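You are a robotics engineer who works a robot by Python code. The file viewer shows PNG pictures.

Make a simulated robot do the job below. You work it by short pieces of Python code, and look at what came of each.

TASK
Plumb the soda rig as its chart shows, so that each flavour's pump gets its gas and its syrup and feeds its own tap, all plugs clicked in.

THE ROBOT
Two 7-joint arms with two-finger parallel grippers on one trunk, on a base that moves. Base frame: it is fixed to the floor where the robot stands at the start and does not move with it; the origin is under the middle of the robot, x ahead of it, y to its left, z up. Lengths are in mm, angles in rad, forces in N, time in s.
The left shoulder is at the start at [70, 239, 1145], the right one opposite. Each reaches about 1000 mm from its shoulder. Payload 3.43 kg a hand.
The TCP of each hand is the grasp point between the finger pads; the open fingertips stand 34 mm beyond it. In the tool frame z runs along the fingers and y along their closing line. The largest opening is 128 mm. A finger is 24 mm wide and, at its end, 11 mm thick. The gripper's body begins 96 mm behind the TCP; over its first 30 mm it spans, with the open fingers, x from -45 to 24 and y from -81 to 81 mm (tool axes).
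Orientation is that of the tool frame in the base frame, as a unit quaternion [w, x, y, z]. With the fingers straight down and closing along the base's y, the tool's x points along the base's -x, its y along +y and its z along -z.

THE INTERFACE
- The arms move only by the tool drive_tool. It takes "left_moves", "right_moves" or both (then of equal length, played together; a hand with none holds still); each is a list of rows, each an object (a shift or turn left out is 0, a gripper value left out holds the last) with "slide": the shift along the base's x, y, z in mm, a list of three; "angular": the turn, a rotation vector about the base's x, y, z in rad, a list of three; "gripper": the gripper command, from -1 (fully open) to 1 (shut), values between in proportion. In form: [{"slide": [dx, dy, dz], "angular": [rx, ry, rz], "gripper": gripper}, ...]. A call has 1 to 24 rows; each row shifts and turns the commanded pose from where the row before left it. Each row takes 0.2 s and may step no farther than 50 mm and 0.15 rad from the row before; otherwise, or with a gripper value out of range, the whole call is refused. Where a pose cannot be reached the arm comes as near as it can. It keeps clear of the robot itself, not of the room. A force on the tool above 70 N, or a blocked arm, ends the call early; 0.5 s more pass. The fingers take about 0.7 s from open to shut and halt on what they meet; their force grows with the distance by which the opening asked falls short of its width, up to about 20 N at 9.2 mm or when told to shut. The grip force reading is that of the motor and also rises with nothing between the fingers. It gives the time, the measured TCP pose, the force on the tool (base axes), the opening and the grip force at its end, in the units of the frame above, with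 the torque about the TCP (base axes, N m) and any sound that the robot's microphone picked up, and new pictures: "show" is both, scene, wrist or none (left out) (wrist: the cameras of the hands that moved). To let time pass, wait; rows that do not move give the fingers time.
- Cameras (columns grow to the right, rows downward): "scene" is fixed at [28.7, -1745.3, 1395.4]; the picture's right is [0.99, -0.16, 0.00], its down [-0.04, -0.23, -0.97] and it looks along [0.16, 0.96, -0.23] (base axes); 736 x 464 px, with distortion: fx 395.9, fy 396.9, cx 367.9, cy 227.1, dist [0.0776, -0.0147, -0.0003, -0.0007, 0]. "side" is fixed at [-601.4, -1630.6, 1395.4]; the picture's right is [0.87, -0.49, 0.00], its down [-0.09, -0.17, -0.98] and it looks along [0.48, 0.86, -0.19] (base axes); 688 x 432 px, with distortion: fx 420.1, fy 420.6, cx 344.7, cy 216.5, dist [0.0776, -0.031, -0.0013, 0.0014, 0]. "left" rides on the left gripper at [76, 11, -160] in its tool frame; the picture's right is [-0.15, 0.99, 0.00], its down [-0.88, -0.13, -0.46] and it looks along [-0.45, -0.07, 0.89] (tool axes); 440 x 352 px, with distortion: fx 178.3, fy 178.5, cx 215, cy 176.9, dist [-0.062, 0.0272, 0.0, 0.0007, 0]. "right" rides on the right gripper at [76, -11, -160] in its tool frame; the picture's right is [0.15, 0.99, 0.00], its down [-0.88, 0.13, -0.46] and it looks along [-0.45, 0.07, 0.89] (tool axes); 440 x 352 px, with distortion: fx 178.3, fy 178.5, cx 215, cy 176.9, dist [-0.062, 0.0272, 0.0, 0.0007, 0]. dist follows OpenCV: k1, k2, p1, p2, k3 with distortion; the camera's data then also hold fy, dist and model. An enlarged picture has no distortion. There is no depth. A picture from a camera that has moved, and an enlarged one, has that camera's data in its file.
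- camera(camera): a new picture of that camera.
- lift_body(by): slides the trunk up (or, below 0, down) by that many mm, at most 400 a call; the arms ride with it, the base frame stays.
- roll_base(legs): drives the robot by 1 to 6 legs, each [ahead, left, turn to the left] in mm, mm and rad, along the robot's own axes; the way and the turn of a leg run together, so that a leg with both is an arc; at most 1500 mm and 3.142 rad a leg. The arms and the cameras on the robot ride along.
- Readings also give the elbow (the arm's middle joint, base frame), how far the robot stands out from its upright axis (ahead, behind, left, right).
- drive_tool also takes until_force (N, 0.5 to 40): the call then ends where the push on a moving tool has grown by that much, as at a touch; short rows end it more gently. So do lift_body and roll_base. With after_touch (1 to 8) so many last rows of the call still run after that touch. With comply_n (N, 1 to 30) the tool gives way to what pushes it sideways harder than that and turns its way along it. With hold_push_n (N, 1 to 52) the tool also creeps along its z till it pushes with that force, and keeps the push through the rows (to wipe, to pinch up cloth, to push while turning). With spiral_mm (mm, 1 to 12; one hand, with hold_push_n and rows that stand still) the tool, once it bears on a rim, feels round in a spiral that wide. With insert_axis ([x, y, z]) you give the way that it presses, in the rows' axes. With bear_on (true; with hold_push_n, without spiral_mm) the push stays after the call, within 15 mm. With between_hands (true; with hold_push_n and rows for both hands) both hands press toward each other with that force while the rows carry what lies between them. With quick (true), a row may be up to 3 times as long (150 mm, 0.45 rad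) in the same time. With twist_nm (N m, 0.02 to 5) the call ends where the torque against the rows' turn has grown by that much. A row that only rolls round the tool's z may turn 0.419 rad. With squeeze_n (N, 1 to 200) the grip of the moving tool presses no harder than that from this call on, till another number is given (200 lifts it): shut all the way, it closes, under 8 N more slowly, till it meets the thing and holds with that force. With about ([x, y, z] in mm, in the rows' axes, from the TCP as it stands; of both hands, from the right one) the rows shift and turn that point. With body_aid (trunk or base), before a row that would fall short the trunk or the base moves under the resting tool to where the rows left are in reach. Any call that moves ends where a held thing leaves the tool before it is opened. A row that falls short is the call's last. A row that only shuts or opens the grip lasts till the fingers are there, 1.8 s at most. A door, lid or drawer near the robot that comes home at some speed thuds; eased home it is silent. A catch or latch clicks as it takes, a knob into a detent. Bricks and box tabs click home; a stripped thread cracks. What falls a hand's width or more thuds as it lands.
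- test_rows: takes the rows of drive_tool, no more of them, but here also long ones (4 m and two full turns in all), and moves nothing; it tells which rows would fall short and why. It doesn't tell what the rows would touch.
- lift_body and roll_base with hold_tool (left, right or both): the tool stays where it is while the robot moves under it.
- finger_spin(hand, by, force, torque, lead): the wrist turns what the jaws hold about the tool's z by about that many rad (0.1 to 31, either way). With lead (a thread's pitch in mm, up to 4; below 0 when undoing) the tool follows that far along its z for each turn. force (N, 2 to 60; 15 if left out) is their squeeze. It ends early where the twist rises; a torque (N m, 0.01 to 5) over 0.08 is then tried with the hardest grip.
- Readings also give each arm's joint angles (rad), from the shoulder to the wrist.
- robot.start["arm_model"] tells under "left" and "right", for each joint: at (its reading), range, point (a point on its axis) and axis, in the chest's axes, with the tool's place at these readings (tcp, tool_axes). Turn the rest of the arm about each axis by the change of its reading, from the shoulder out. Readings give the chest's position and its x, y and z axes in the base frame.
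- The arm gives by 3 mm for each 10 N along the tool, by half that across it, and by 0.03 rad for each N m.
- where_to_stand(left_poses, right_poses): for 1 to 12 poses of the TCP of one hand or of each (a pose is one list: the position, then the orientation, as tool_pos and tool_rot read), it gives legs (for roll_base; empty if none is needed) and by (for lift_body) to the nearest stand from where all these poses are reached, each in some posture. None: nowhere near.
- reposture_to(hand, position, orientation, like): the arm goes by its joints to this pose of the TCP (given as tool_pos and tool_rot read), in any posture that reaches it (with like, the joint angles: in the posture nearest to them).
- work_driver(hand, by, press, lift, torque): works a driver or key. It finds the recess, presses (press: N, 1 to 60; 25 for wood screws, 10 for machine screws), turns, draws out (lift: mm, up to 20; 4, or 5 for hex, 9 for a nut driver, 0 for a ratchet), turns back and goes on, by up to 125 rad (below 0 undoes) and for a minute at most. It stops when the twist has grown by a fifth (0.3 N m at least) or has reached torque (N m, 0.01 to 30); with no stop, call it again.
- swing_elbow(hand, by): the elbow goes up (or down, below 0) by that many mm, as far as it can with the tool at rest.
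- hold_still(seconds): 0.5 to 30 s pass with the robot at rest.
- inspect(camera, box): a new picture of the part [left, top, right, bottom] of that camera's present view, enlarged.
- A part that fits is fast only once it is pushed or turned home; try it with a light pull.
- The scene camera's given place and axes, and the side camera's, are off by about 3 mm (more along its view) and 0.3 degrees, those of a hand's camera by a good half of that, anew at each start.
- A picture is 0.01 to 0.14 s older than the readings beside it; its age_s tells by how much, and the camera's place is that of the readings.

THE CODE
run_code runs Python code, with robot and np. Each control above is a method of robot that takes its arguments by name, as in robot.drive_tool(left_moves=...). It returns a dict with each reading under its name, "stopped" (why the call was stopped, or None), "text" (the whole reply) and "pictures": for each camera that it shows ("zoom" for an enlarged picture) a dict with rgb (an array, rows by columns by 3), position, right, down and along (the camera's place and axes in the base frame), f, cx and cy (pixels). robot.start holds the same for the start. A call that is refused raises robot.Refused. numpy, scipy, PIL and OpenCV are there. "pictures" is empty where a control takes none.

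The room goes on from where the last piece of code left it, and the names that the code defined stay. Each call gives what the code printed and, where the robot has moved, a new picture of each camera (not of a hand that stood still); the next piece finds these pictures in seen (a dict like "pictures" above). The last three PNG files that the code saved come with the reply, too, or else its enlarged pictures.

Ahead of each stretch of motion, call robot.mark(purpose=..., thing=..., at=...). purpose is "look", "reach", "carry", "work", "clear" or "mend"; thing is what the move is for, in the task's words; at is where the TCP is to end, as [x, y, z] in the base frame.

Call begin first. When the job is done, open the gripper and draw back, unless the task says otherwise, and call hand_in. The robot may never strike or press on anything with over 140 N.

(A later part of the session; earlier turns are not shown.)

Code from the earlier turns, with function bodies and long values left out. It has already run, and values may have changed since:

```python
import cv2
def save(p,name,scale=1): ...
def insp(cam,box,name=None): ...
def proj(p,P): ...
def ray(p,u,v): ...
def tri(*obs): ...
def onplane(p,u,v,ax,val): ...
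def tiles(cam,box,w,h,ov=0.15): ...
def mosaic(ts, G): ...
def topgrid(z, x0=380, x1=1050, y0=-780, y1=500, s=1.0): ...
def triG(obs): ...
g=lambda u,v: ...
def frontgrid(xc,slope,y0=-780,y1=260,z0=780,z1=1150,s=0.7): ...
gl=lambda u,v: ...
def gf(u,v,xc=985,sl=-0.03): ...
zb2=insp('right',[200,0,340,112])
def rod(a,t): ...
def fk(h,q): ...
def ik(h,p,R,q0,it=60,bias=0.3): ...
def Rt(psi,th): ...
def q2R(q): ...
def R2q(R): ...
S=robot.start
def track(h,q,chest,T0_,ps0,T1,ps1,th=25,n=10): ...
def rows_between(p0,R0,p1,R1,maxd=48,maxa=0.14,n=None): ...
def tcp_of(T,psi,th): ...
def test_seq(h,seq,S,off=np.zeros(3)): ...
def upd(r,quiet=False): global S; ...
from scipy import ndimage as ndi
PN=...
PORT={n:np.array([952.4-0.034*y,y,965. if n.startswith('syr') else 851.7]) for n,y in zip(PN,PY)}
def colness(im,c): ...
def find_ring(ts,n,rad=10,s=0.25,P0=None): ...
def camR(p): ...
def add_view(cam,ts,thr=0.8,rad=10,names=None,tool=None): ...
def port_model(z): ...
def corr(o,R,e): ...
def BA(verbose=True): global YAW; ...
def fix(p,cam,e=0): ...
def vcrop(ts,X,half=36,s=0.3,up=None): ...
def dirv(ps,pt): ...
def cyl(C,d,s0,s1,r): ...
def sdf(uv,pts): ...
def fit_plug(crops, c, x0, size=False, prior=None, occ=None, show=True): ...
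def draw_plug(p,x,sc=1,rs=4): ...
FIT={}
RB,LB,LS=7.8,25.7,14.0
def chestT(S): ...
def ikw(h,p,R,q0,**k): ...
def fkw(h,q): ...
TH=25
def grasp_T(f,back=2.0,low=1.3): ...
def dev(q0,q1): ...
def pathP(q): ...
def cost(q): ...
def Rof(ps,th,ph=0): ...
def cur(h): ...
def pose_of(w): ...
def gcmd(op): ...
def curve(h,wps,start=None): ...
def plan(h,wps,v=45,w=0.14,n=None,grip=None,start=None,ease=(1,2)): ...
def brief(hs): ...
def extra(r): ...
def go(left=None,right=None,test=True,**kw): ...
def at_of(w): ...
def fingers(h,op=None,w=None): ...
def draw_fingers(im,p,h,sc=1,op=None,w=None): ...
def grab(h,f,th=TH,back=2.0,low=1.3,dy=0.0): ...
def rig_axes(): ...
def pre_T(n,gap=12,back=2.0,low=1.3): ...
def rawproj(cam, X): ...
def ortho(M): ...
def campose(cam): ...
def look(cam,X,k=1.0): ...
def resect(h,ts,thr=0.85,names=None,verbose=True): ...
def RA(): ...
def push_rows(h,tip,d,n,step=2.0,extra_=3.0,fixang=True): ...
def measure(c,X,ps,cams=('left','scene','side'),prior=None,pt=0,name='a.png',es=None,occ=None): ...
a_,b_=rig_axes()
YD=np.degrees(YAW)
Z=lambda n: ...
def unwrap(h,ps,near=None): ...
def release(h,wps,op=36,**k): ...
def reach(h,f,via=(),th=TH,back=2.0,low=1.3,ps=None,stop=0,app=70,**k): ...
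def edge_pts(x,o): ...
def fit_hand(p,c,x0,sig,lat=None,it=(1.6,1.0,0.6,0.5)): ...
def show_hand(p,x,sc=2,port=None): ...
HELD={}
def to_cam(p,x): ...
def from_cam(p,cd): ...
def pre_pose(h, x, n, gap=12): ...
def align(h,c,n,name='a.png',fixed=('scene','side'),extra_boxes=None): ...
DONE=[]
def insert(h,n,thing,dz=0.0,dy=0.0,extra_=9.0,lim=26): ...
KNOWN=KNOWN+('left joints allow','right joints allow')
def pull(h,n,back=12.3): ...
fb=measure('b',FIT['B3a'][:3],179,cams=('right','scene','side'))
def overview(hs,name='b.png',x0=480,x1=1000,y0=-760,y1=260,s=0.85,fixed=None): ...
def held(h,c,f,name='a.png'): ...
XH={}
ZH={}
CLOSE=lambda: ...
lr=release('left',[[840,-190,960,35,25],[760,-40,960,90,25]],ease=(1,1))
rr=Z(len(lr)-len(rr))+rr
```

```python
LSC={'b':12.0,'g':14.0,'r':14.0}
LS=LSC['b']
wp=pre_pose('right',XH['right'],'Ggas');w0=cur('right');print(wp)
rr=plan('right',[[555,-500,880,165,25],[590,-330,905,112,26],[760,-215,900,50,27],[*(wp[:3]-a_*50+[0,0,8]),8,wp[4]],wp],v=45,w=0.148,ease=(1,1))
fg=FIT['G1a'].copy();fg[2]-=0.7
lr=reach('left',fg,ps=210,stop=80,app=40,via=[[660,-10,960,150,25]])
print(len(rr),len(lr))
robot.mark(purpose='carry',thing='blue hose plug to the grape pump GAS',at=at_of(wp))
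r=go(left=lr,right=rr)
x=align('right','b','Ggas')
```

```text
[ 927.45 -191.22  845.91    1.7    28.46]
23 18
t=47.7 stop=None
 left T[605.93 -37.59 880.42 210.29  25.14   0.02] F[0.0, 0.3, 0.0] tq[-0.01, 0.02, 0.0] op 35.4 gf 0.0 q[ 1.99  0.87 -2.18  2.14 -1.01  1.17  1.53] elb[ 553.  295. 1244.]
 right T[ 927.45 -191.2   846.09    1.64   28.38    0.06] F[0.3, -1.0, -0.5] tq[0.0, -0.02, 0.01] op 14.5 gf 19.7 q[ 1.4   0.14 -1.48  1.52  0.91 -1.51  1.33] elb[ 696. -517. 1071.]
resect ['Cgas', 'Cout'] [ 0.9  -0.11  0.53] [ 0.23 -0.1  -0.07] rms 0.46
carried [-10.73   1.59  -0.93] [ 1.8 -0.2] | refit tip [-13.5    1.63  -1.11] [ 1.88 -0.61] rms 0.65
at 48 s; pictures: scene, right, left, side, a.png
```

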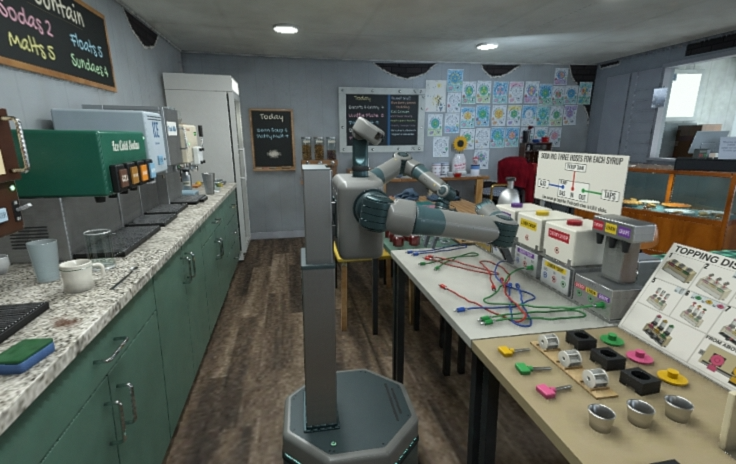

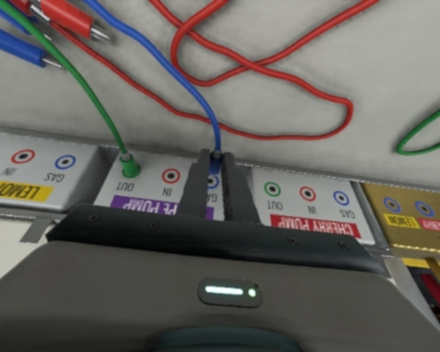

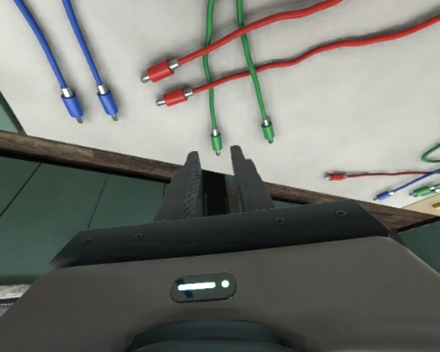

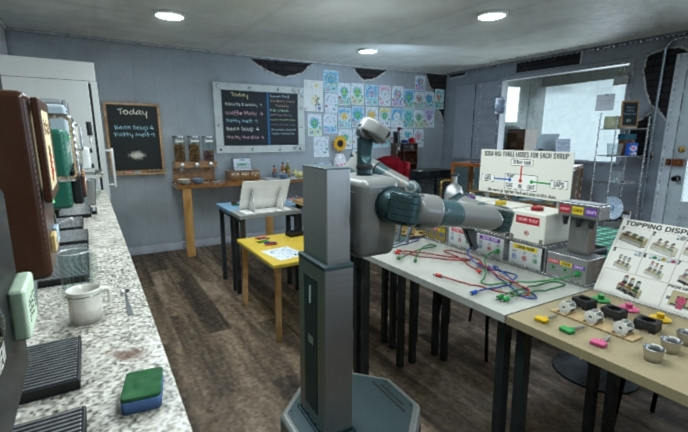

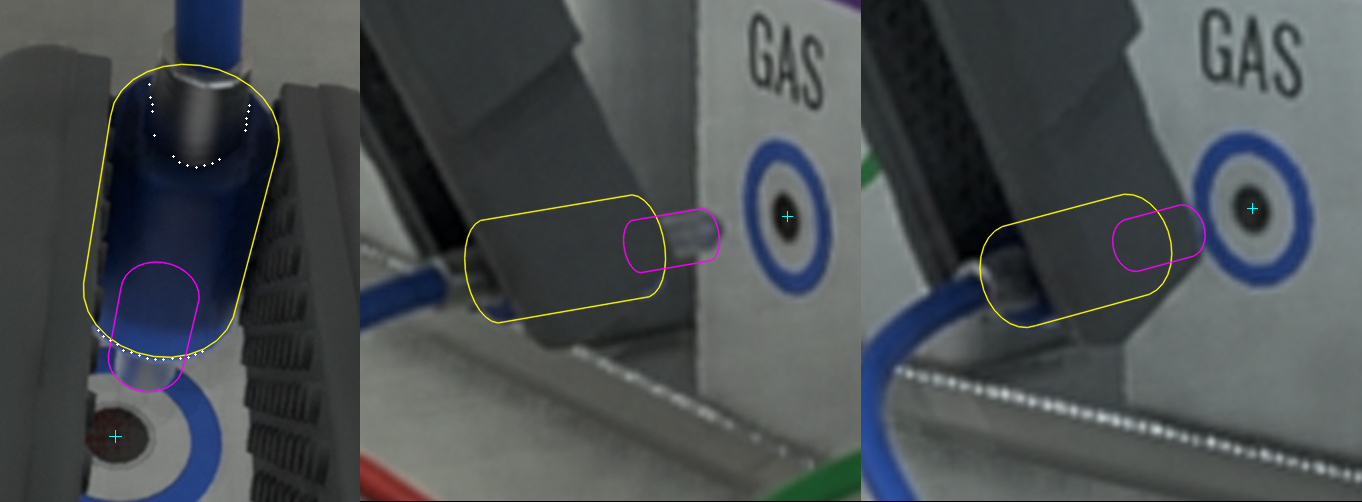

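```python
LS=14.0;LSC['b']=14.0
align.tip=align.x[:3]+align.d*27
insert('right','Ggas','blue plug into the grape pump GAS port')
save(insp('side',[420,245,600,320]),'c.png',1.8)
```

```text
['heard: snap']
t=50.8 stop=None
 right T[ 954.07 -192.24  846.68    1.7    28.01   -0.19] F[-19.2, -3.1, 1.2] tq[-0.07, 0.47, -0.05] op 14.5 gf 20.2 q[ 1.4   0.11 -1.46  1.4   0.92 -1.47  1.25] elb[ 691. -505. 1073.]
moved [26.57 -1.82  0.6 ] need 25.5
t=51.9 stop=None
 right T[ 952.64 -190.61  845.26    1.52   29.32    0.08] F[8.7, 2.3, -0.8] tq[0.03, -0.14, 0.12] op 14.6 gf 19.4 q[ 1.4   0.13 -1.48  1.44  0.9  -1.46  1.29] elb[ 693. -512. 1079.]
pull 8.8 N, moved [-1.37  1.67 -1.43]
HOLDS ['tapG', 'Gout', 'Ggas']
at 52 s; pictures: scene, right, side, a.png, c.png
```

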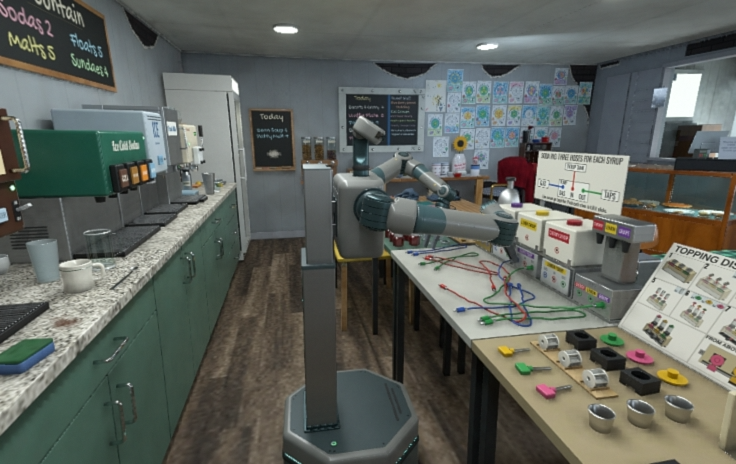

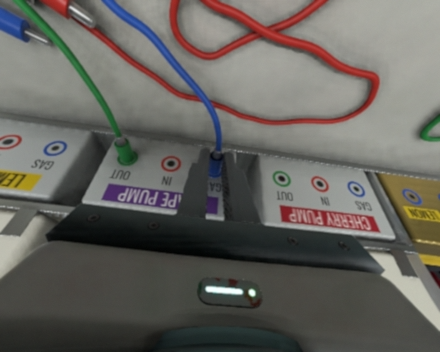

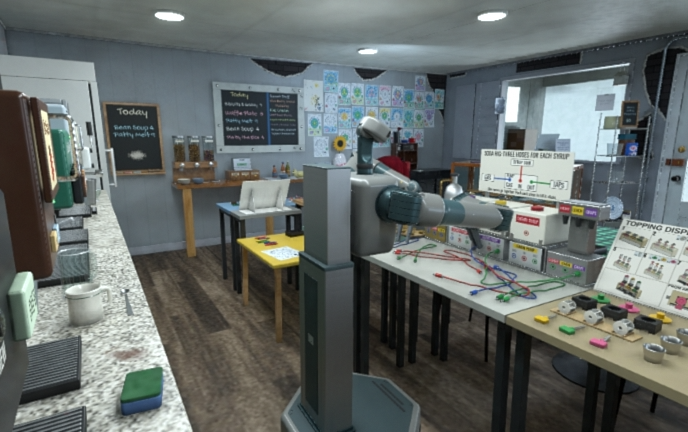

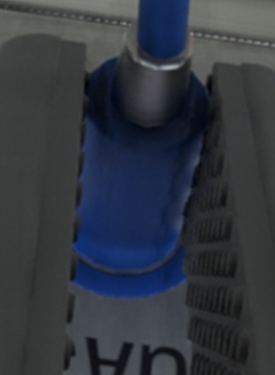

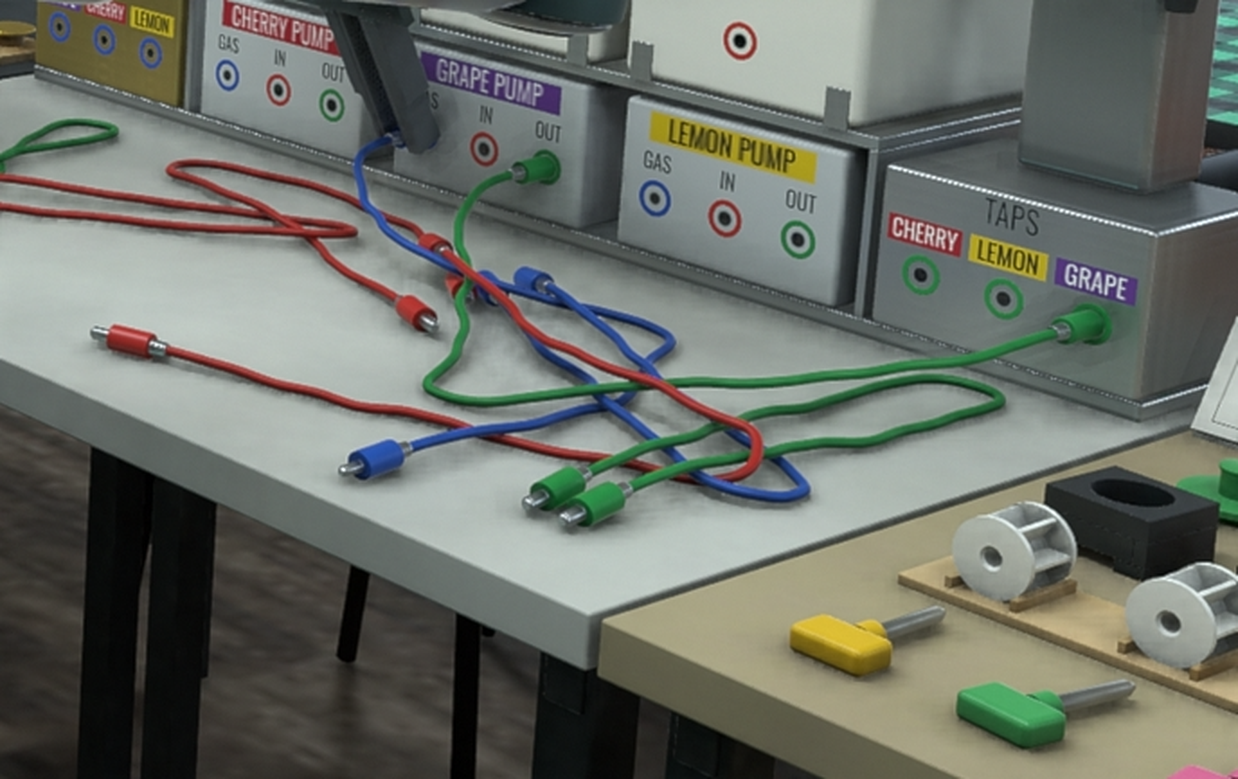

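```python
fg=measure('g',FIT['G1a'][:3],210,cams=('left','scene','side'),pt=8)
```

```text
fit [574.39 -57.13 809.14 209.56   9.08] 0.27
at 52 s; pictures: a.png
```

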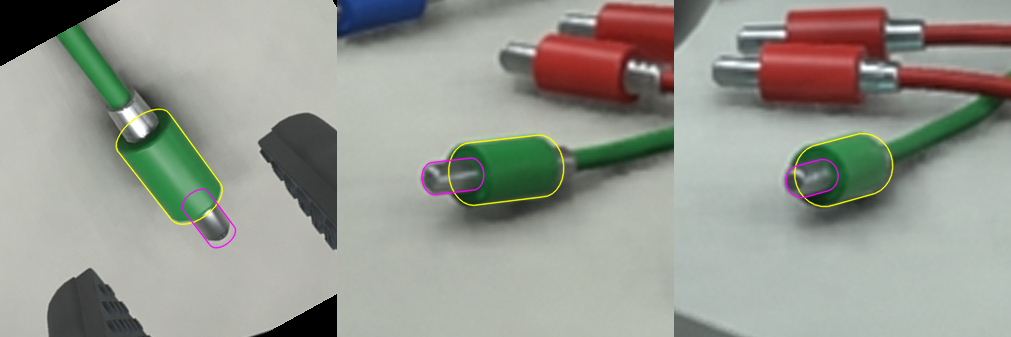

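```python
def reach(h,f,via=(),th=None,back=2.0,low=1.0,ps=None,stop=0,app=70,dy=-1.0,**k):
    ps=unwrap(h,f[3]) if ps is None else ps
    th=TH+0.8*f[4] if th is None else th
    R=Rt(ps,th);Tg=grasp_T(f,back,low)+dy*R[:,1];Tg[2]=max(Tg[2],801.0+12*np.sin(np.radians(th)));reach.at=at_of([*Tg,ps,th])
    return plan(h,list(via)+[[*(Tg-(stop+app)*R[:,2]),ps,th],[*(Tg-(stop+app*0.4)*R[:,2]),ps,th],[*(Tg-stop*R[:,2]),ps,th]],**k)
def pre_pose(h,x,n,gap=11):
    w=cur(h);th=w[4]-x[4];R0=Rof(*w[3:6]);R1=Rof(YD,th)
    off=R0.T@(x[:3]-w[:3]);off[1]=1.5
    return np.r_[PORT[n]-a_*(gap+LS+13)-R1@off+[0,0,0.6],YD,th]
def ring_boxes(h):
    uv=rawproj(h,np.array([PORT[n] for n in PN]));o,R=campose(h);c=[]
    for n,(u,v) in zip(PN,uv):
        if n not in DONE and (PORT[n]-o)@R[:,2]>50 and 10<u<430 and 10<v<205+max(0,u-215)*(0.12 if h=='right' else -0.1)+max(0,215-u)*(-0.1 if h=='right' else 0.12) and abs(u-215)>38: c.append((u,v))
    bx=[];c.sort()
    while c and len(bx)<4:
        u,v=c[0];x=int(np.clip(u-14,0,367));y=int(np.clip(v-29,0,294));bx.append([x,y,x+73,y+58]);c=[q for q in c[1:] if not(x+12<q[0]<x+61 and y+10<q[1]<y+48)]
    return bx
lr=reach('left',fg,app=30,v=25,ease=(1,2))+CLOSE();at=reach.at
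rr=release('right',[[850,-300,1000,20,25],[790,-440,1010,55,20]],ease=(1,1))
lr=Z(max(0,len(rr)-len(lr)))+lr
robot.mark(purpose='reach',thing='green hose plug',at=at)
r=go(left=lr,right=rr)
held('left','g',fg)
overview(['right'],x0=520,y0=-740,y1=-60,s=0.55)
```

```text
t=56.9 stop=None
 left T[574.2  -56.61 808.19 209.37  32.06   0.12] F[-0.7, 0.1, 0.5] tq[0.06, 0.03, 0.02] op 14.4 gf 19.8 q[ 1.77  0.85 -2.16  2.13 -1.07  1.09  1.5 ] elb[ 574.  294. 1188.]
 right T[ 786.31 -443.52 1009.5    54.74   19.73    0.03] F[0.3, 0.5, 0.2] tq[0.0, 0.01, -0.02] op 35.6 gf 0.1 q[ 1.53  0.85 -1.16  2.    1.64 -1.59  0.19] elb[ 574. -795. 1142.]
held [574.84 -56.16 809.15 209.68   8.72] [  0.07 -22.06 205.46] rms 0.68 vs T [-0.78 -0.08  0.96]
at 57 s; pictures: scene, right, left, side, a.png, b.png
```

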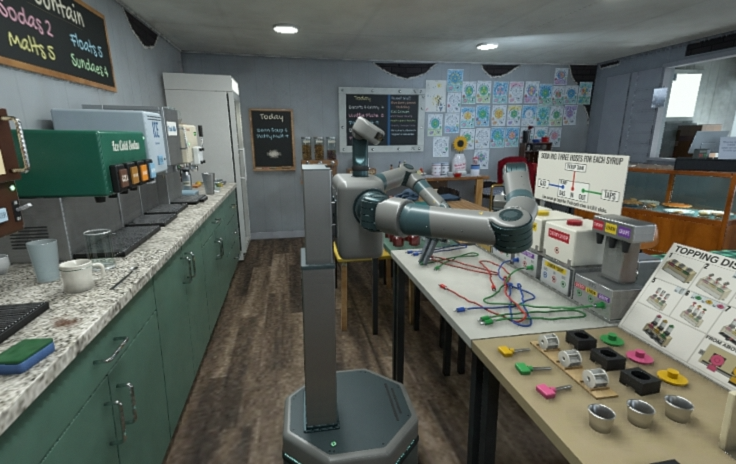

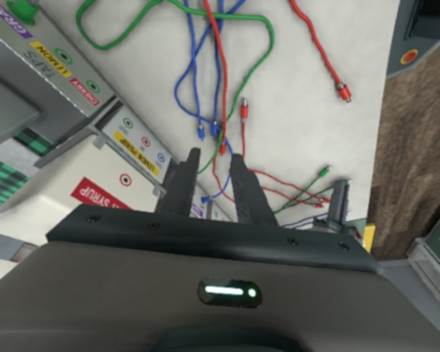

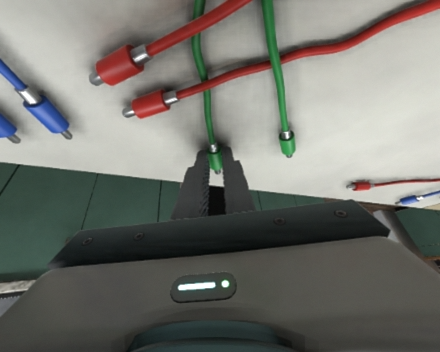

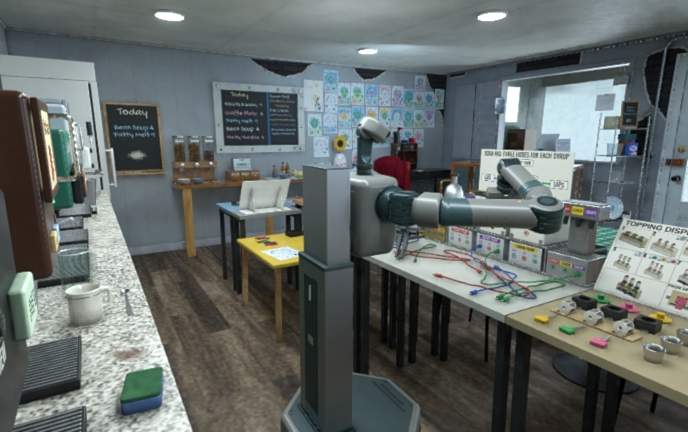

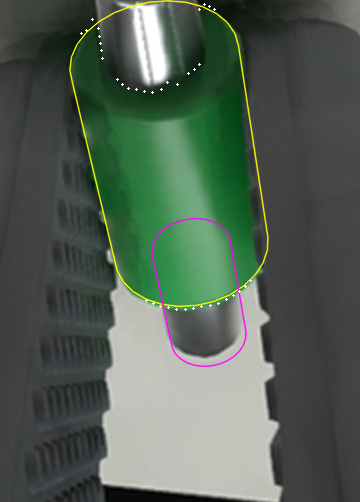

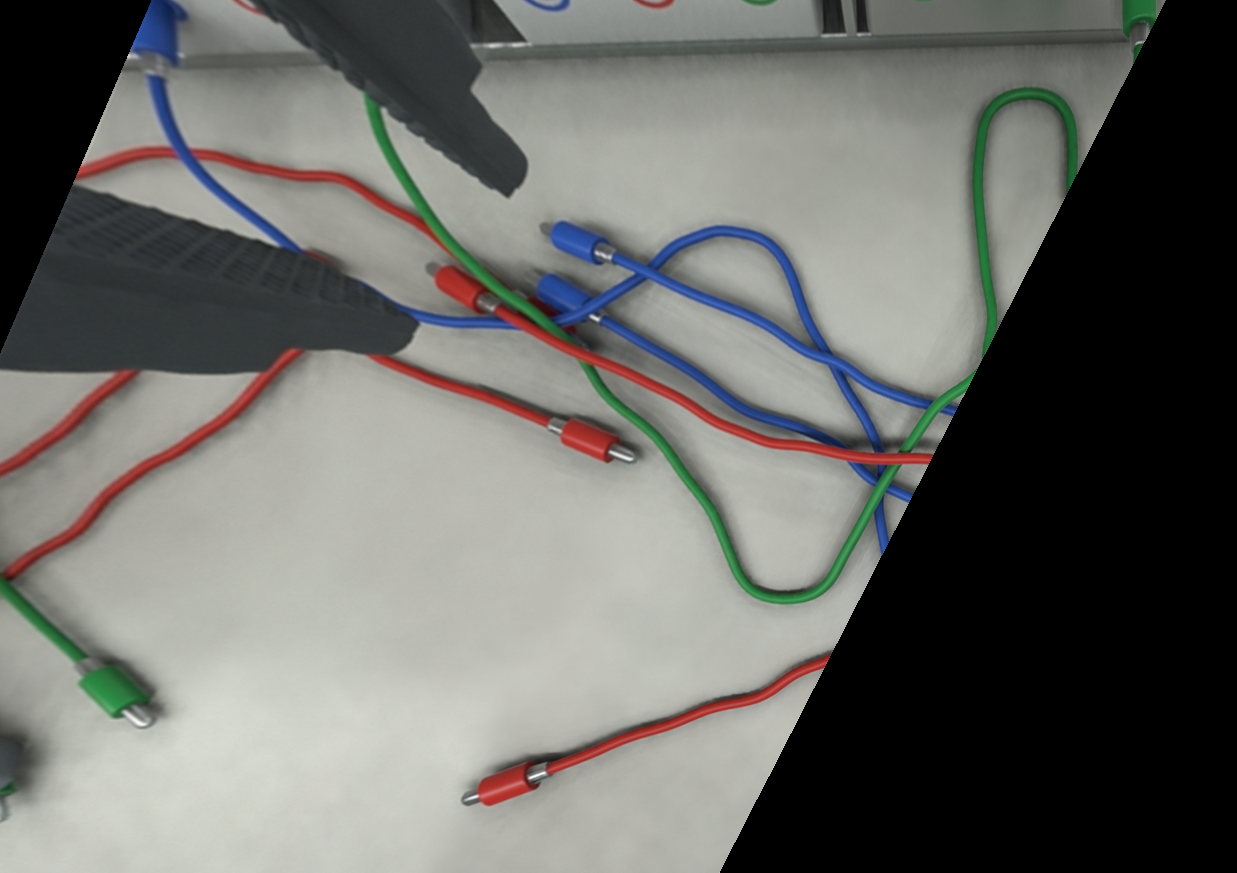

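```python
fr=measure('r',[838,-316,822],57,cams=('right','scene','side'),name='c.png')
X=fr[:3];cr=[]
for cam in ('right','scene','side'):
    cr.append(vcrop([fix(look(cam,X+[0,-20,0]),cam)],X+[0,-20,0],half=70,s=0.28,up=[0,0,1] if cam!='right' else [1,0,0]))
save(np.hstack([draw_plug(p,fr) for p in cr]),'c.png')
```

```text
fit [ 834.99 -327.01  822.97   58.47  -15.09] 0.42
at 57 s; pictures: c.png
```

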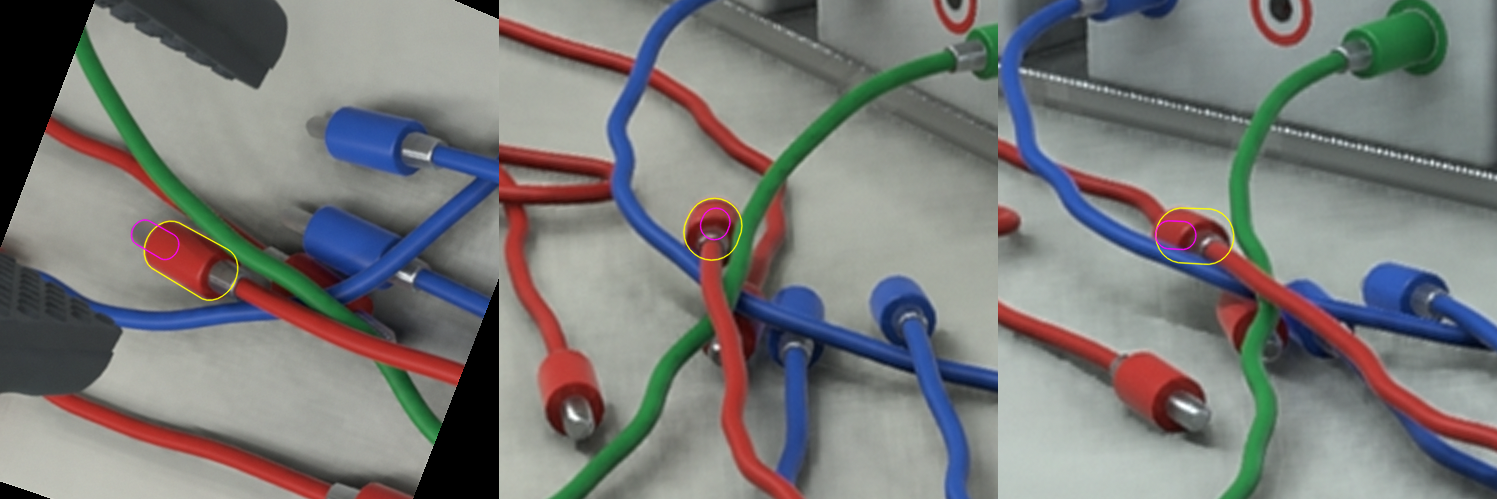

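```python
fer,e=tri((cr[0],237,287),(cr[1],213,245),(cr[2],214,246));print(fer,e)
def from_fer(fer,p,u,v,L=50):
    o,dd=ray(p,u,v);b=dd@(o-fer);c=(o-fer)@(o-fer)-L*L;out=[]
    for sg in (-1,1):
        t=-b+sg*np.sqrt(max(0,b*b-c));d=(o+t*dd-fer)/L;out.append(np.r_[fer+23*d,np.degrees(np.arctan2(d[1],d[0])),np.degrees(np.arcsin(d[2]))])
    return out
cand=from_fer(fer,cr[0],140,238);print(cand)
x0=cand[1]
c2_=[vcrop([p],x0[:3],half=26,s=0.2,up=[0,0,1] if i else [1,0,0]) for i,p in enumerate(cr)]
fr,e=fit_plug(c2_,'r',x0,prior=[2,2,2,.5,.5]);print(fr,e)
def curve3(pa,pts,pb,c):
    # heights along rays of view a that fall on colour c in the other views
    for u,v in pts:
        zs=np.arange(802,870,0.5);P=np.array([onplane(pa,u,v,2,z) for z in zs]);sc=1
        for q in pb:
            uv=proj(q,P);sc=sc*ndi.map_coordinates(colness(q['rgb'],c).clip(0,.15),[uv[:,1],uv[:,0]],order=1)
        sc=ndi.gaussian_filter1d(sc,3);i=np.argmax(sc);Rr=Rof(fr[3],0);print(P[i],'rel',(Rr.T@(P[i]-fr[:3]))*[-1,1,-1],round(sc[i]/0.15**len(pb),2))
curve3(cr[0],[(150,165),(180,203),(215,232),(250,260),(290,287)],cr[1:],'g')
curve3(cr[0],[(150,319),(200,318),(250,314)],cr[1:],'b')
save(np.hstack([draw_plug(p,fr) for p in c2_]),'c.png')
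```

```text
[ 824.05 -344.46  825.47] [0.31, 0.71, 0.64]
[array([ 824.34, -345.95,  848.42,  -78.91,   86.19]), array([ 834.99, -324.99,  819.95,   60.67,  -13.88])]
[ 834.98 -326.94  822.96   58.48  -15.09    7.8    25.7 ] 0.42603914837304036
[ 861.2  -320.99  835.  ] rel [ 18.77 -19.24  12.04] 1.0
[ 848.86 -329.92  832.5 ] rel [  4.71 -13.39   9.54] 1.0
[ 839.25 -340.2   830.  ] rel [ -9.08 -10.57   7.04] 1.0
[ 829.7  -351.11  829.  ] rel [-23.37  -8.13   6.04] 1.0
[ 820.24 -363.76  829.  ] rel [-39.1   -6.69   6.04] 0.97
[ 818.89 -314.06  824.  ] rel [ 2.56 20.45  1.04] 0.97
[ 817.38 -330.38  822.5 ] rel [-12.14  13.21  -0.46] 0.97
[ 816.64 -346.41  821.5 ] rel [-26.19   5.45  -1.46] 0.99
at 57 s; pictures: c.png
```

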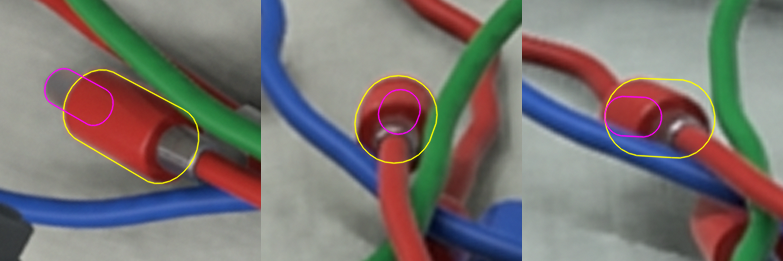

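```python
wp=pre_pose('left',XH['left'],'Cout');print(wp)
lr=plan('left',[[575,-45,920,185,30],[620,-10,1040,135,27],[770,-50,1040,65,25],[*(wp[:3]-a_*55+[0,0,25]),10,wp[4]],wp],v=45,w=0.148,ease=(1,2))
fb=np.array([566,-535,808,188,-3.])
rr=reach('right',fb,ps=188,stop=90,app=40,via=[[690,-520,1000,120,23]])
print(len(lr),len(rr))
robot.mark(purpose='carry',thing='green hose plug to the cherry pump OUT',at=at_of(wp))
r=go(left=lr,right=rr)
x=align('left','g','Cout',extra_boxes=ring_boxes('left'))
```

```text
[ 926.12 -106.67  848.52    1.7    23.34]
27 19
t=64.1 stop=None
 left T[ 926.08 -107.5   848.75    1.76   23.18   -0.01] F[-0.1, -0.4, 0.3] tq[-0.03, 0.01, -0.01] op 14.4 gf 20.1 q[ 1.75  0.51 -1.97  1.71 -1.87  1.12 -1.79] elb[ 655.  169. 1201.]
 right T[ 602.16 -525.62  890.65  188.12   22.76   -0.23] F[0.3, 0.0, 0.2] tq[0.0, -0.01, 0.0] op 35.6 gf 0.0 q[ 1.5   0.93 -1.48  2.14  1.9  -1.8  -2.03] elb[ 549. -814. 1126.]
resect ['gasC', 'gasL', 'Cgas', 'Cin', 'Gin', 'Lgas'] [0.31 0.17 0.13] [-0.3  -1.26  0.8 ] rms 0.2
carried [-11.99  -1.25  -1.37] [ 1.97 -0.16] | refit tip [-12.58  -1.03  -2.09] [ 2.22 -1.71] rms 0.82
at 64 s; pictures: scene, right, left, side, a.png
```

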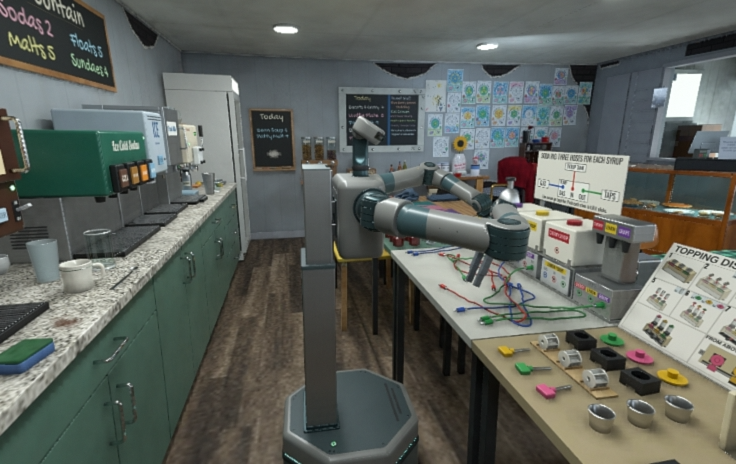

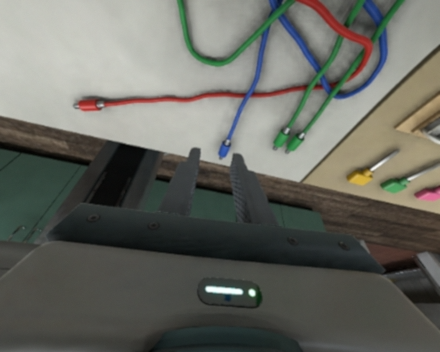

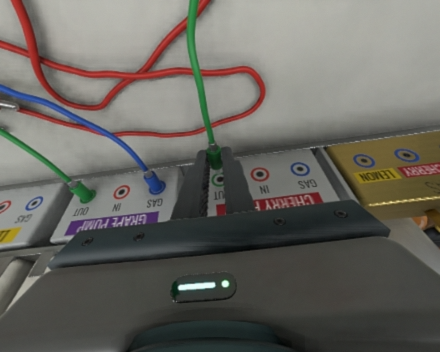

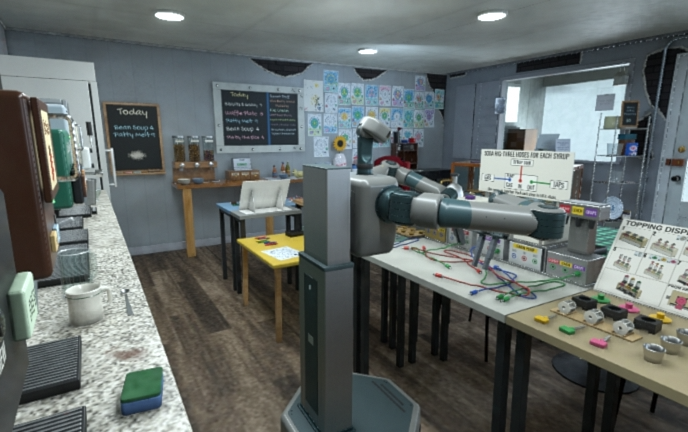

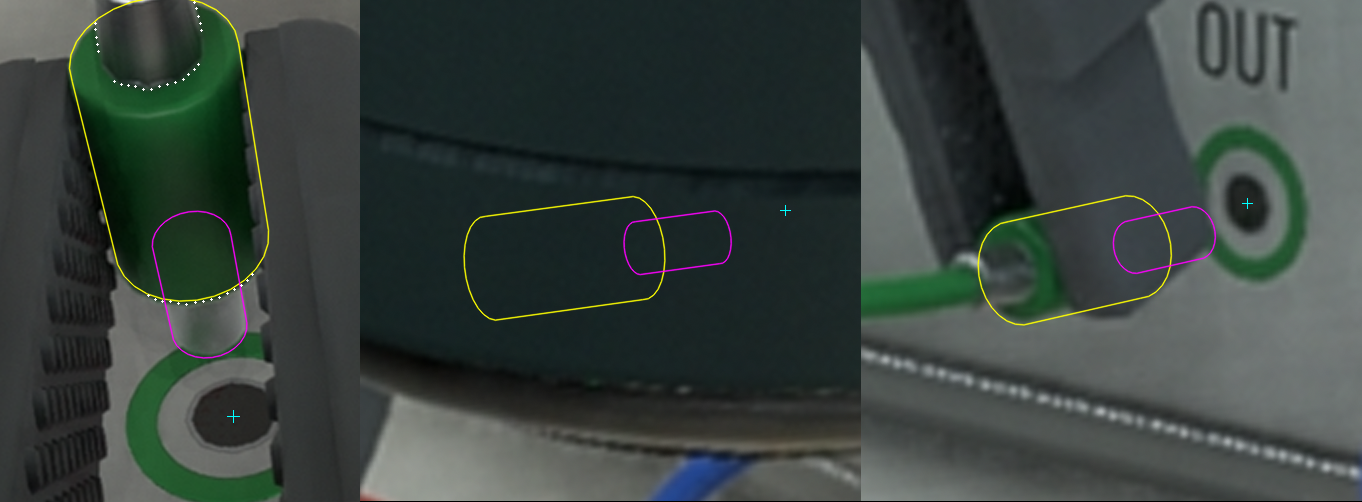

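```python
insert('left','Cout','green plug into the cherry pump OUT port',dz=0.4)
save(insp('left',[180,135,253,193]),'a.png',1.5)
save(insp('side',[375,232,555,312]),'c.png',1.8)
```

```text
['heard: snap']
t=67.2 stop=None
 left T[ 953.1  -104.17  849.47    1.1    24.12   -0.24] F[-14.7, -0.3, -0.7] tq[-0.06, 0.44, 0.06] op 14.4 gf 19.7 q[ 1.74  0.49 -1.96  1.62 -1.85  1.09 -1.87] elb[ 664.  164. 1195.]
moved [27.1   2.52  0.72] need 26.6
t=68.1 stop=None
 left T[ 954.33 -104.65  848.26    1.24   25.29   -0.28] F[8.0, 0.1, -3.0] tq[0.04, -0.12, -0.02] op 14.4 gf 20.5 q[ 1.74  0.5  -1.96  1.66 -1.9   1.09 -1.83] elb[ 664.  167. 1198.]
pull 8.0 N, moved [ 1.21 -0.52 -1.21]
HOLDS ['tapG', 'Gout', 'Ggas', 'Cout']
at 68 s; pictures: scene, left, side, a.png, c.png
```

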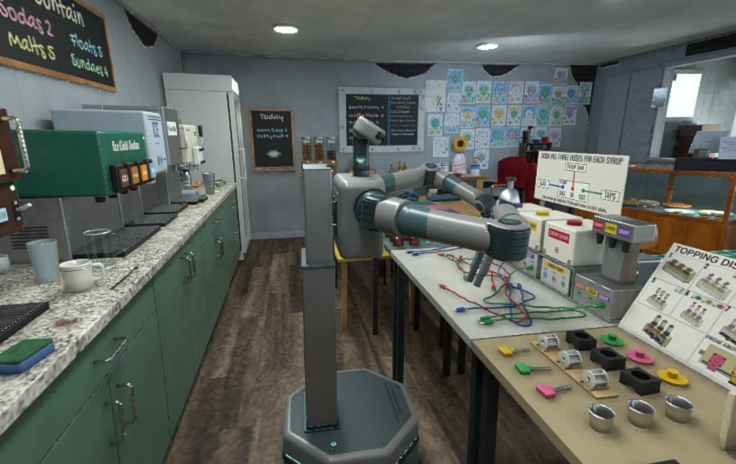

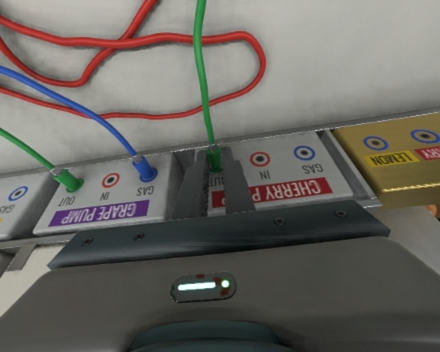

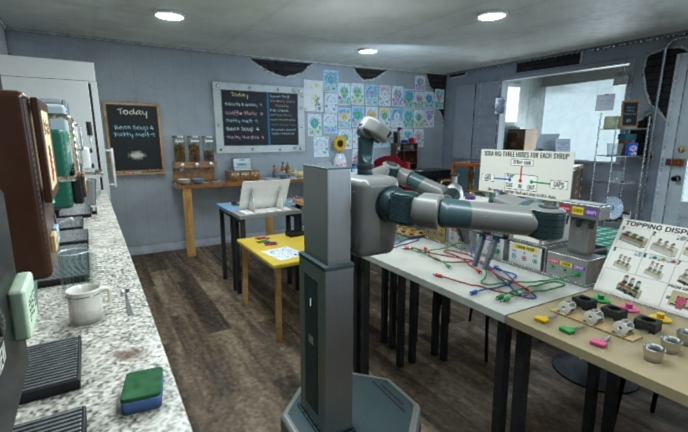

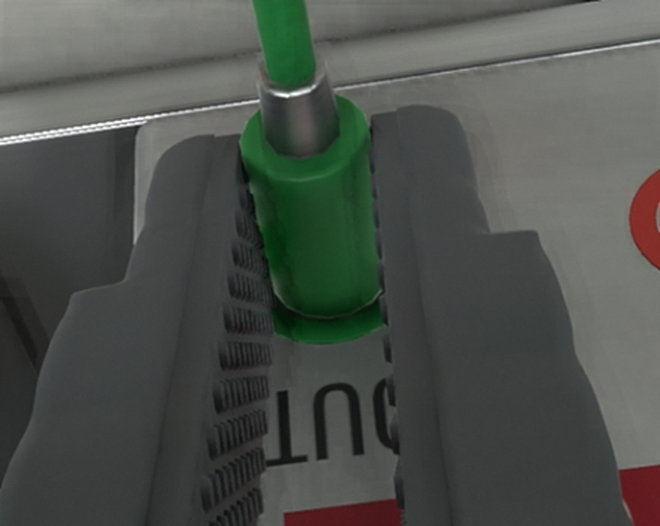

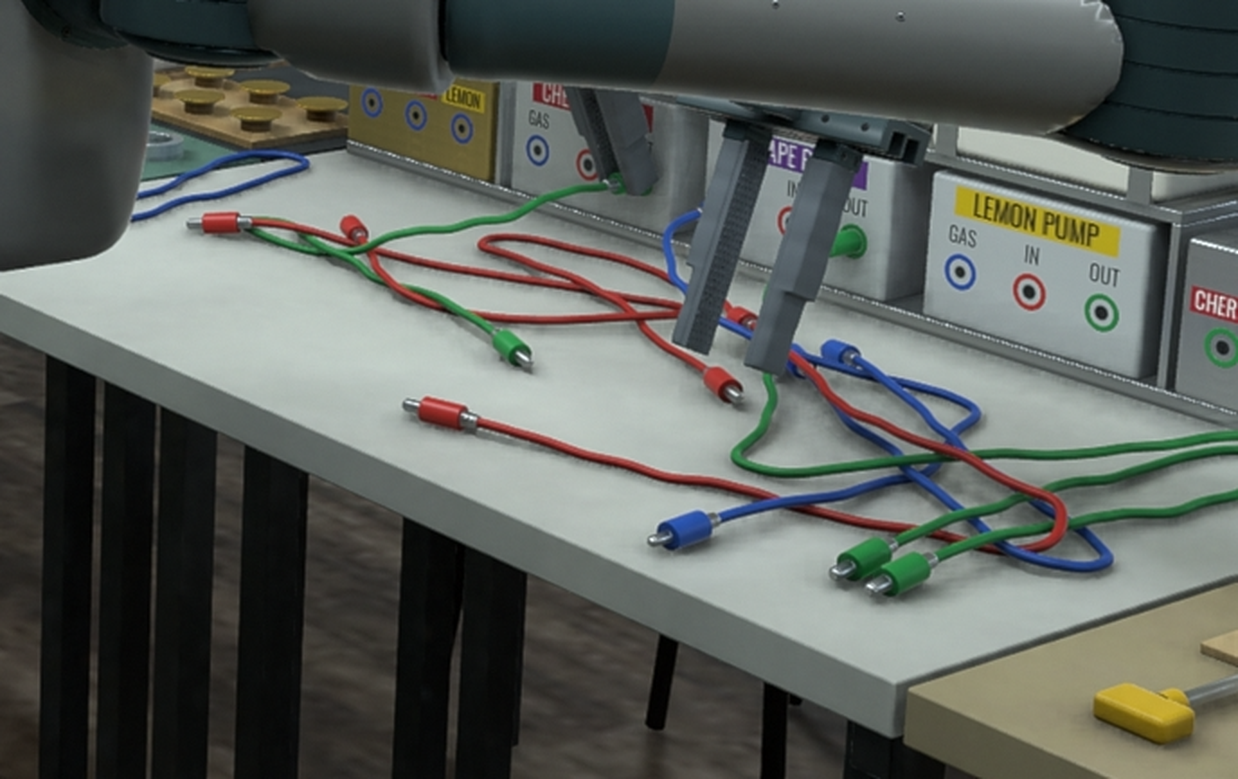

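```python
fb=measure('b',[567,-545,808],172,cams=('right','scene','side'),pt=-3)
```

```text
fit [ 553.33 -551.17  808.36  181.74   -3.44] 0.2
at 68 s; pictures: a.png
```

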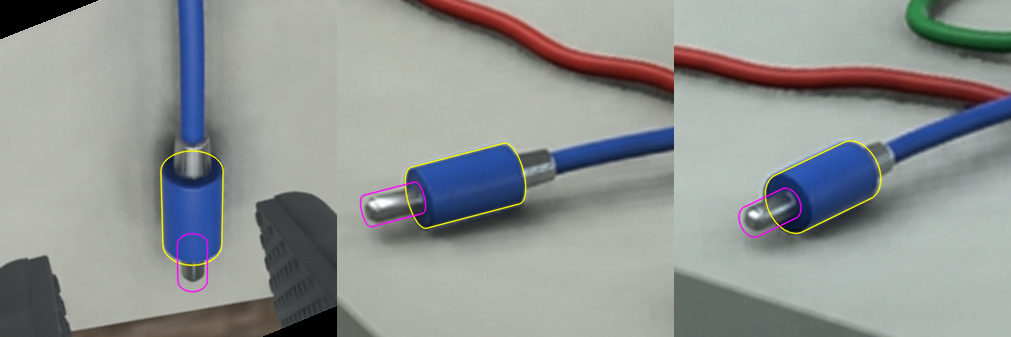

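```python
rr=reach('right',fb,app=30,v=25,ease=(1,2),back=2.5)+CLOSE();at=reach.at
lr=release('left',[[850,-70,980,20,22],[770,10,1000,55,20]],ease=(1,1))
rr=Z(max(0,len(lr)-len(rr)))+rr
robot.mark(purpose='reach',thing='blue hose, second plug',at=at)
r=go(left=lr,right=rr)
held('right','b',fb)
overview(['left'],x0=520,y0=-400,y1=260,s=0.55)
```

```text
t=71.9 stop=None
 left T[ 761.98    6.9  1002.36   54.75   19.57   -0.02] F[0.1, -0.5, -0.4] tq[0.02, -0.01, 0.02] op 36.0 gf 0.0 q[ 2.09  0.7  -1.92  2.07 -1.5   1.6  -0.9 ] elb[ 581.  246. 1304.]
 right T[ 553.83 -549.84  810.73  181.9    22.26   -0.14] F[0.6, 0.2, -0.5] tq[0.02, -0.01, -0.02] op 14.7 gf 20.0 q[ 1.33  1.06 -1.54  2.26  1.72 -1.66 -1.97] elb[ 503. -849. 1090.]
held [ 554.41 -549.48  808.36  181.75   -5.01] [  0.79 -21.34 207.68] rms 0.66 vs T [-0.6  -0.35 -2.38]
at 72 s; pictures: scene, right, left, side, a.png, b.png
```

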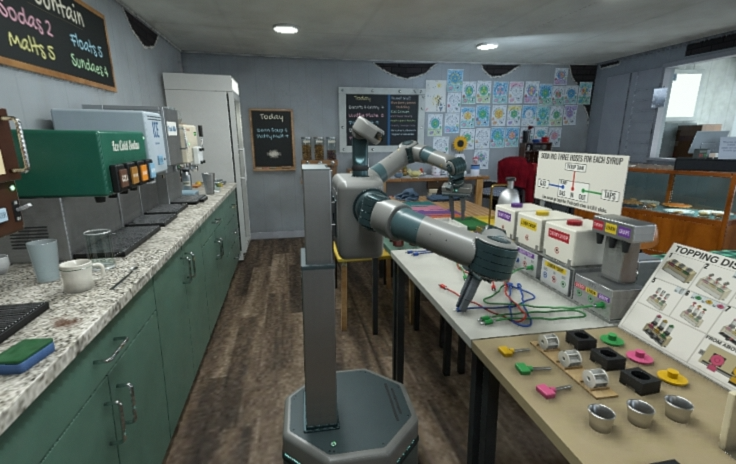

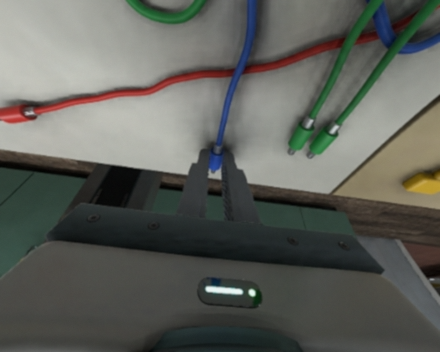

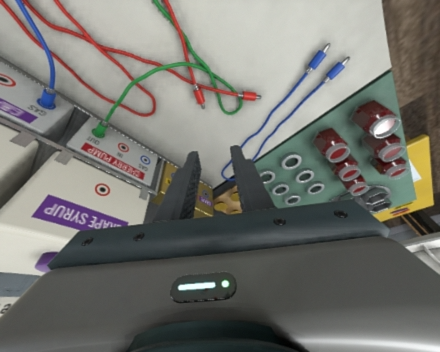

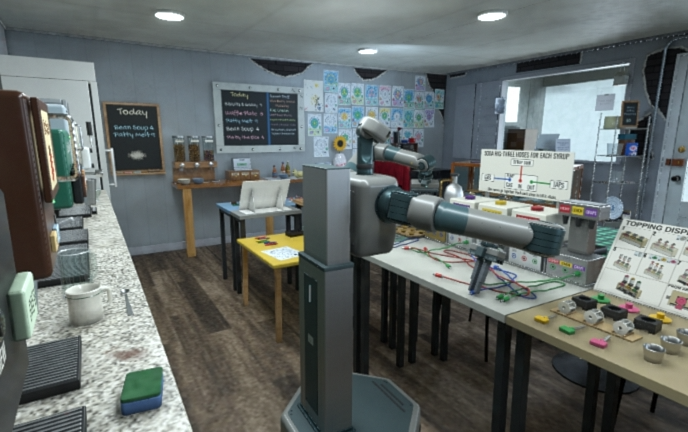

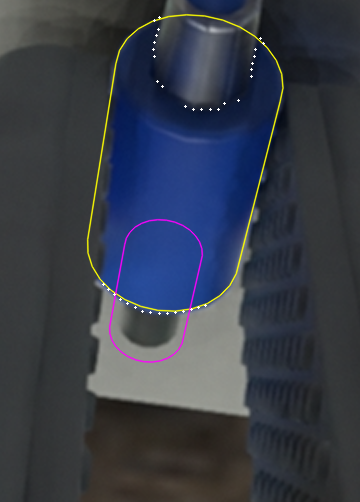

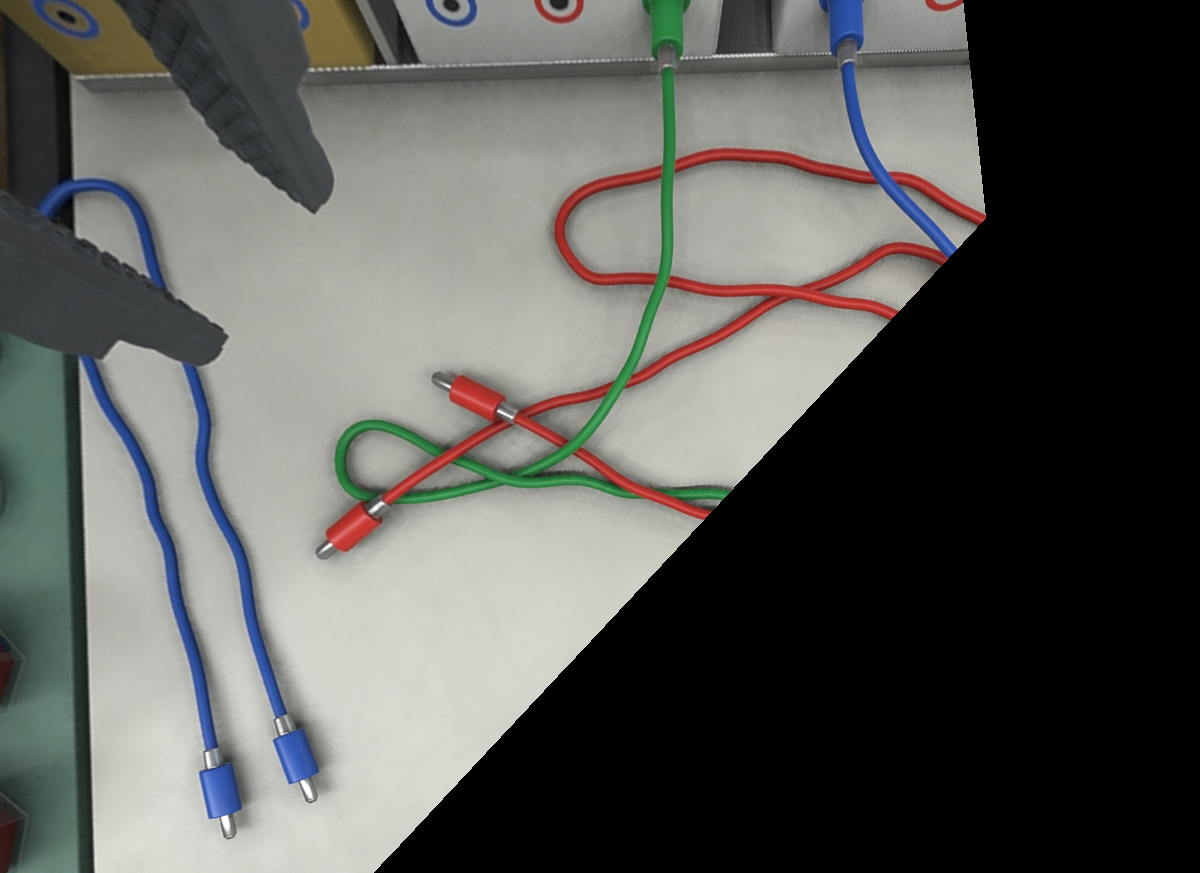

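```python
hd=dirv(cur('right')[3],0);dv=-hd*2.8+np.array([0,0,-3.6])
robot.mark(purpose='mend',thing='blue hose, second plug',at=(np.array(S['right_tool_pos'])+dv).round(1).tolist())
r=go(right=[{'gripper':gcmd(24)},dict(slide=dv.tolist())]+CLOSE())
held('right','b',XH['right'])
# base outline and table legs
print(S['stands out'],S['robot x, y, heading'])
print([onplane(zb2,u/1.5-440,v/1.5,2,290).round() for u,v in [(885,388),(1035,405),(800,235),(1190,295)]])
zs_=insp('scene',[340,330,480,420]);zd_=insp('side',[310,320,440,402]);save(np.hstack([zs_['rgb'][:432],zd_['rgb'][:432]]),'c.png')
```

```text
['left_mean force: [-0.19, -0.14, 0.03]', 'right_mean force: [0.1, 0.16, -0.14]']
t=73.5 stop=None
 right T[ 557.35 -549.53  807.68  181.77   22.03   -0.11] F[0.1, 0.5, 0.4] tq[-0.01, 0.04, -0.02] op 14.8 gf 20.2 q[ 1.33  1.06 -1.54  2.25  1.71 -1.66 -1.98] elb[ 502. -846. 1089.]
held [ 556.11 -548.99  808.36  181.17   -5.31] [  0.07 -16.41 206.2 ] rms 0.67 vs T [ 1.22 -0.58  0.67]
[603.0, 299.0, 572.0, 666.0] [203.3, -245.9, -0.006]
[array([ 283., -126.,  290.]), array([273.,  86., 290.]), array([ 130., -274.,  290.]), array([119., 248., 290.])]
at 74 s; pictures: scene, right, side, a.png, c.png
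```

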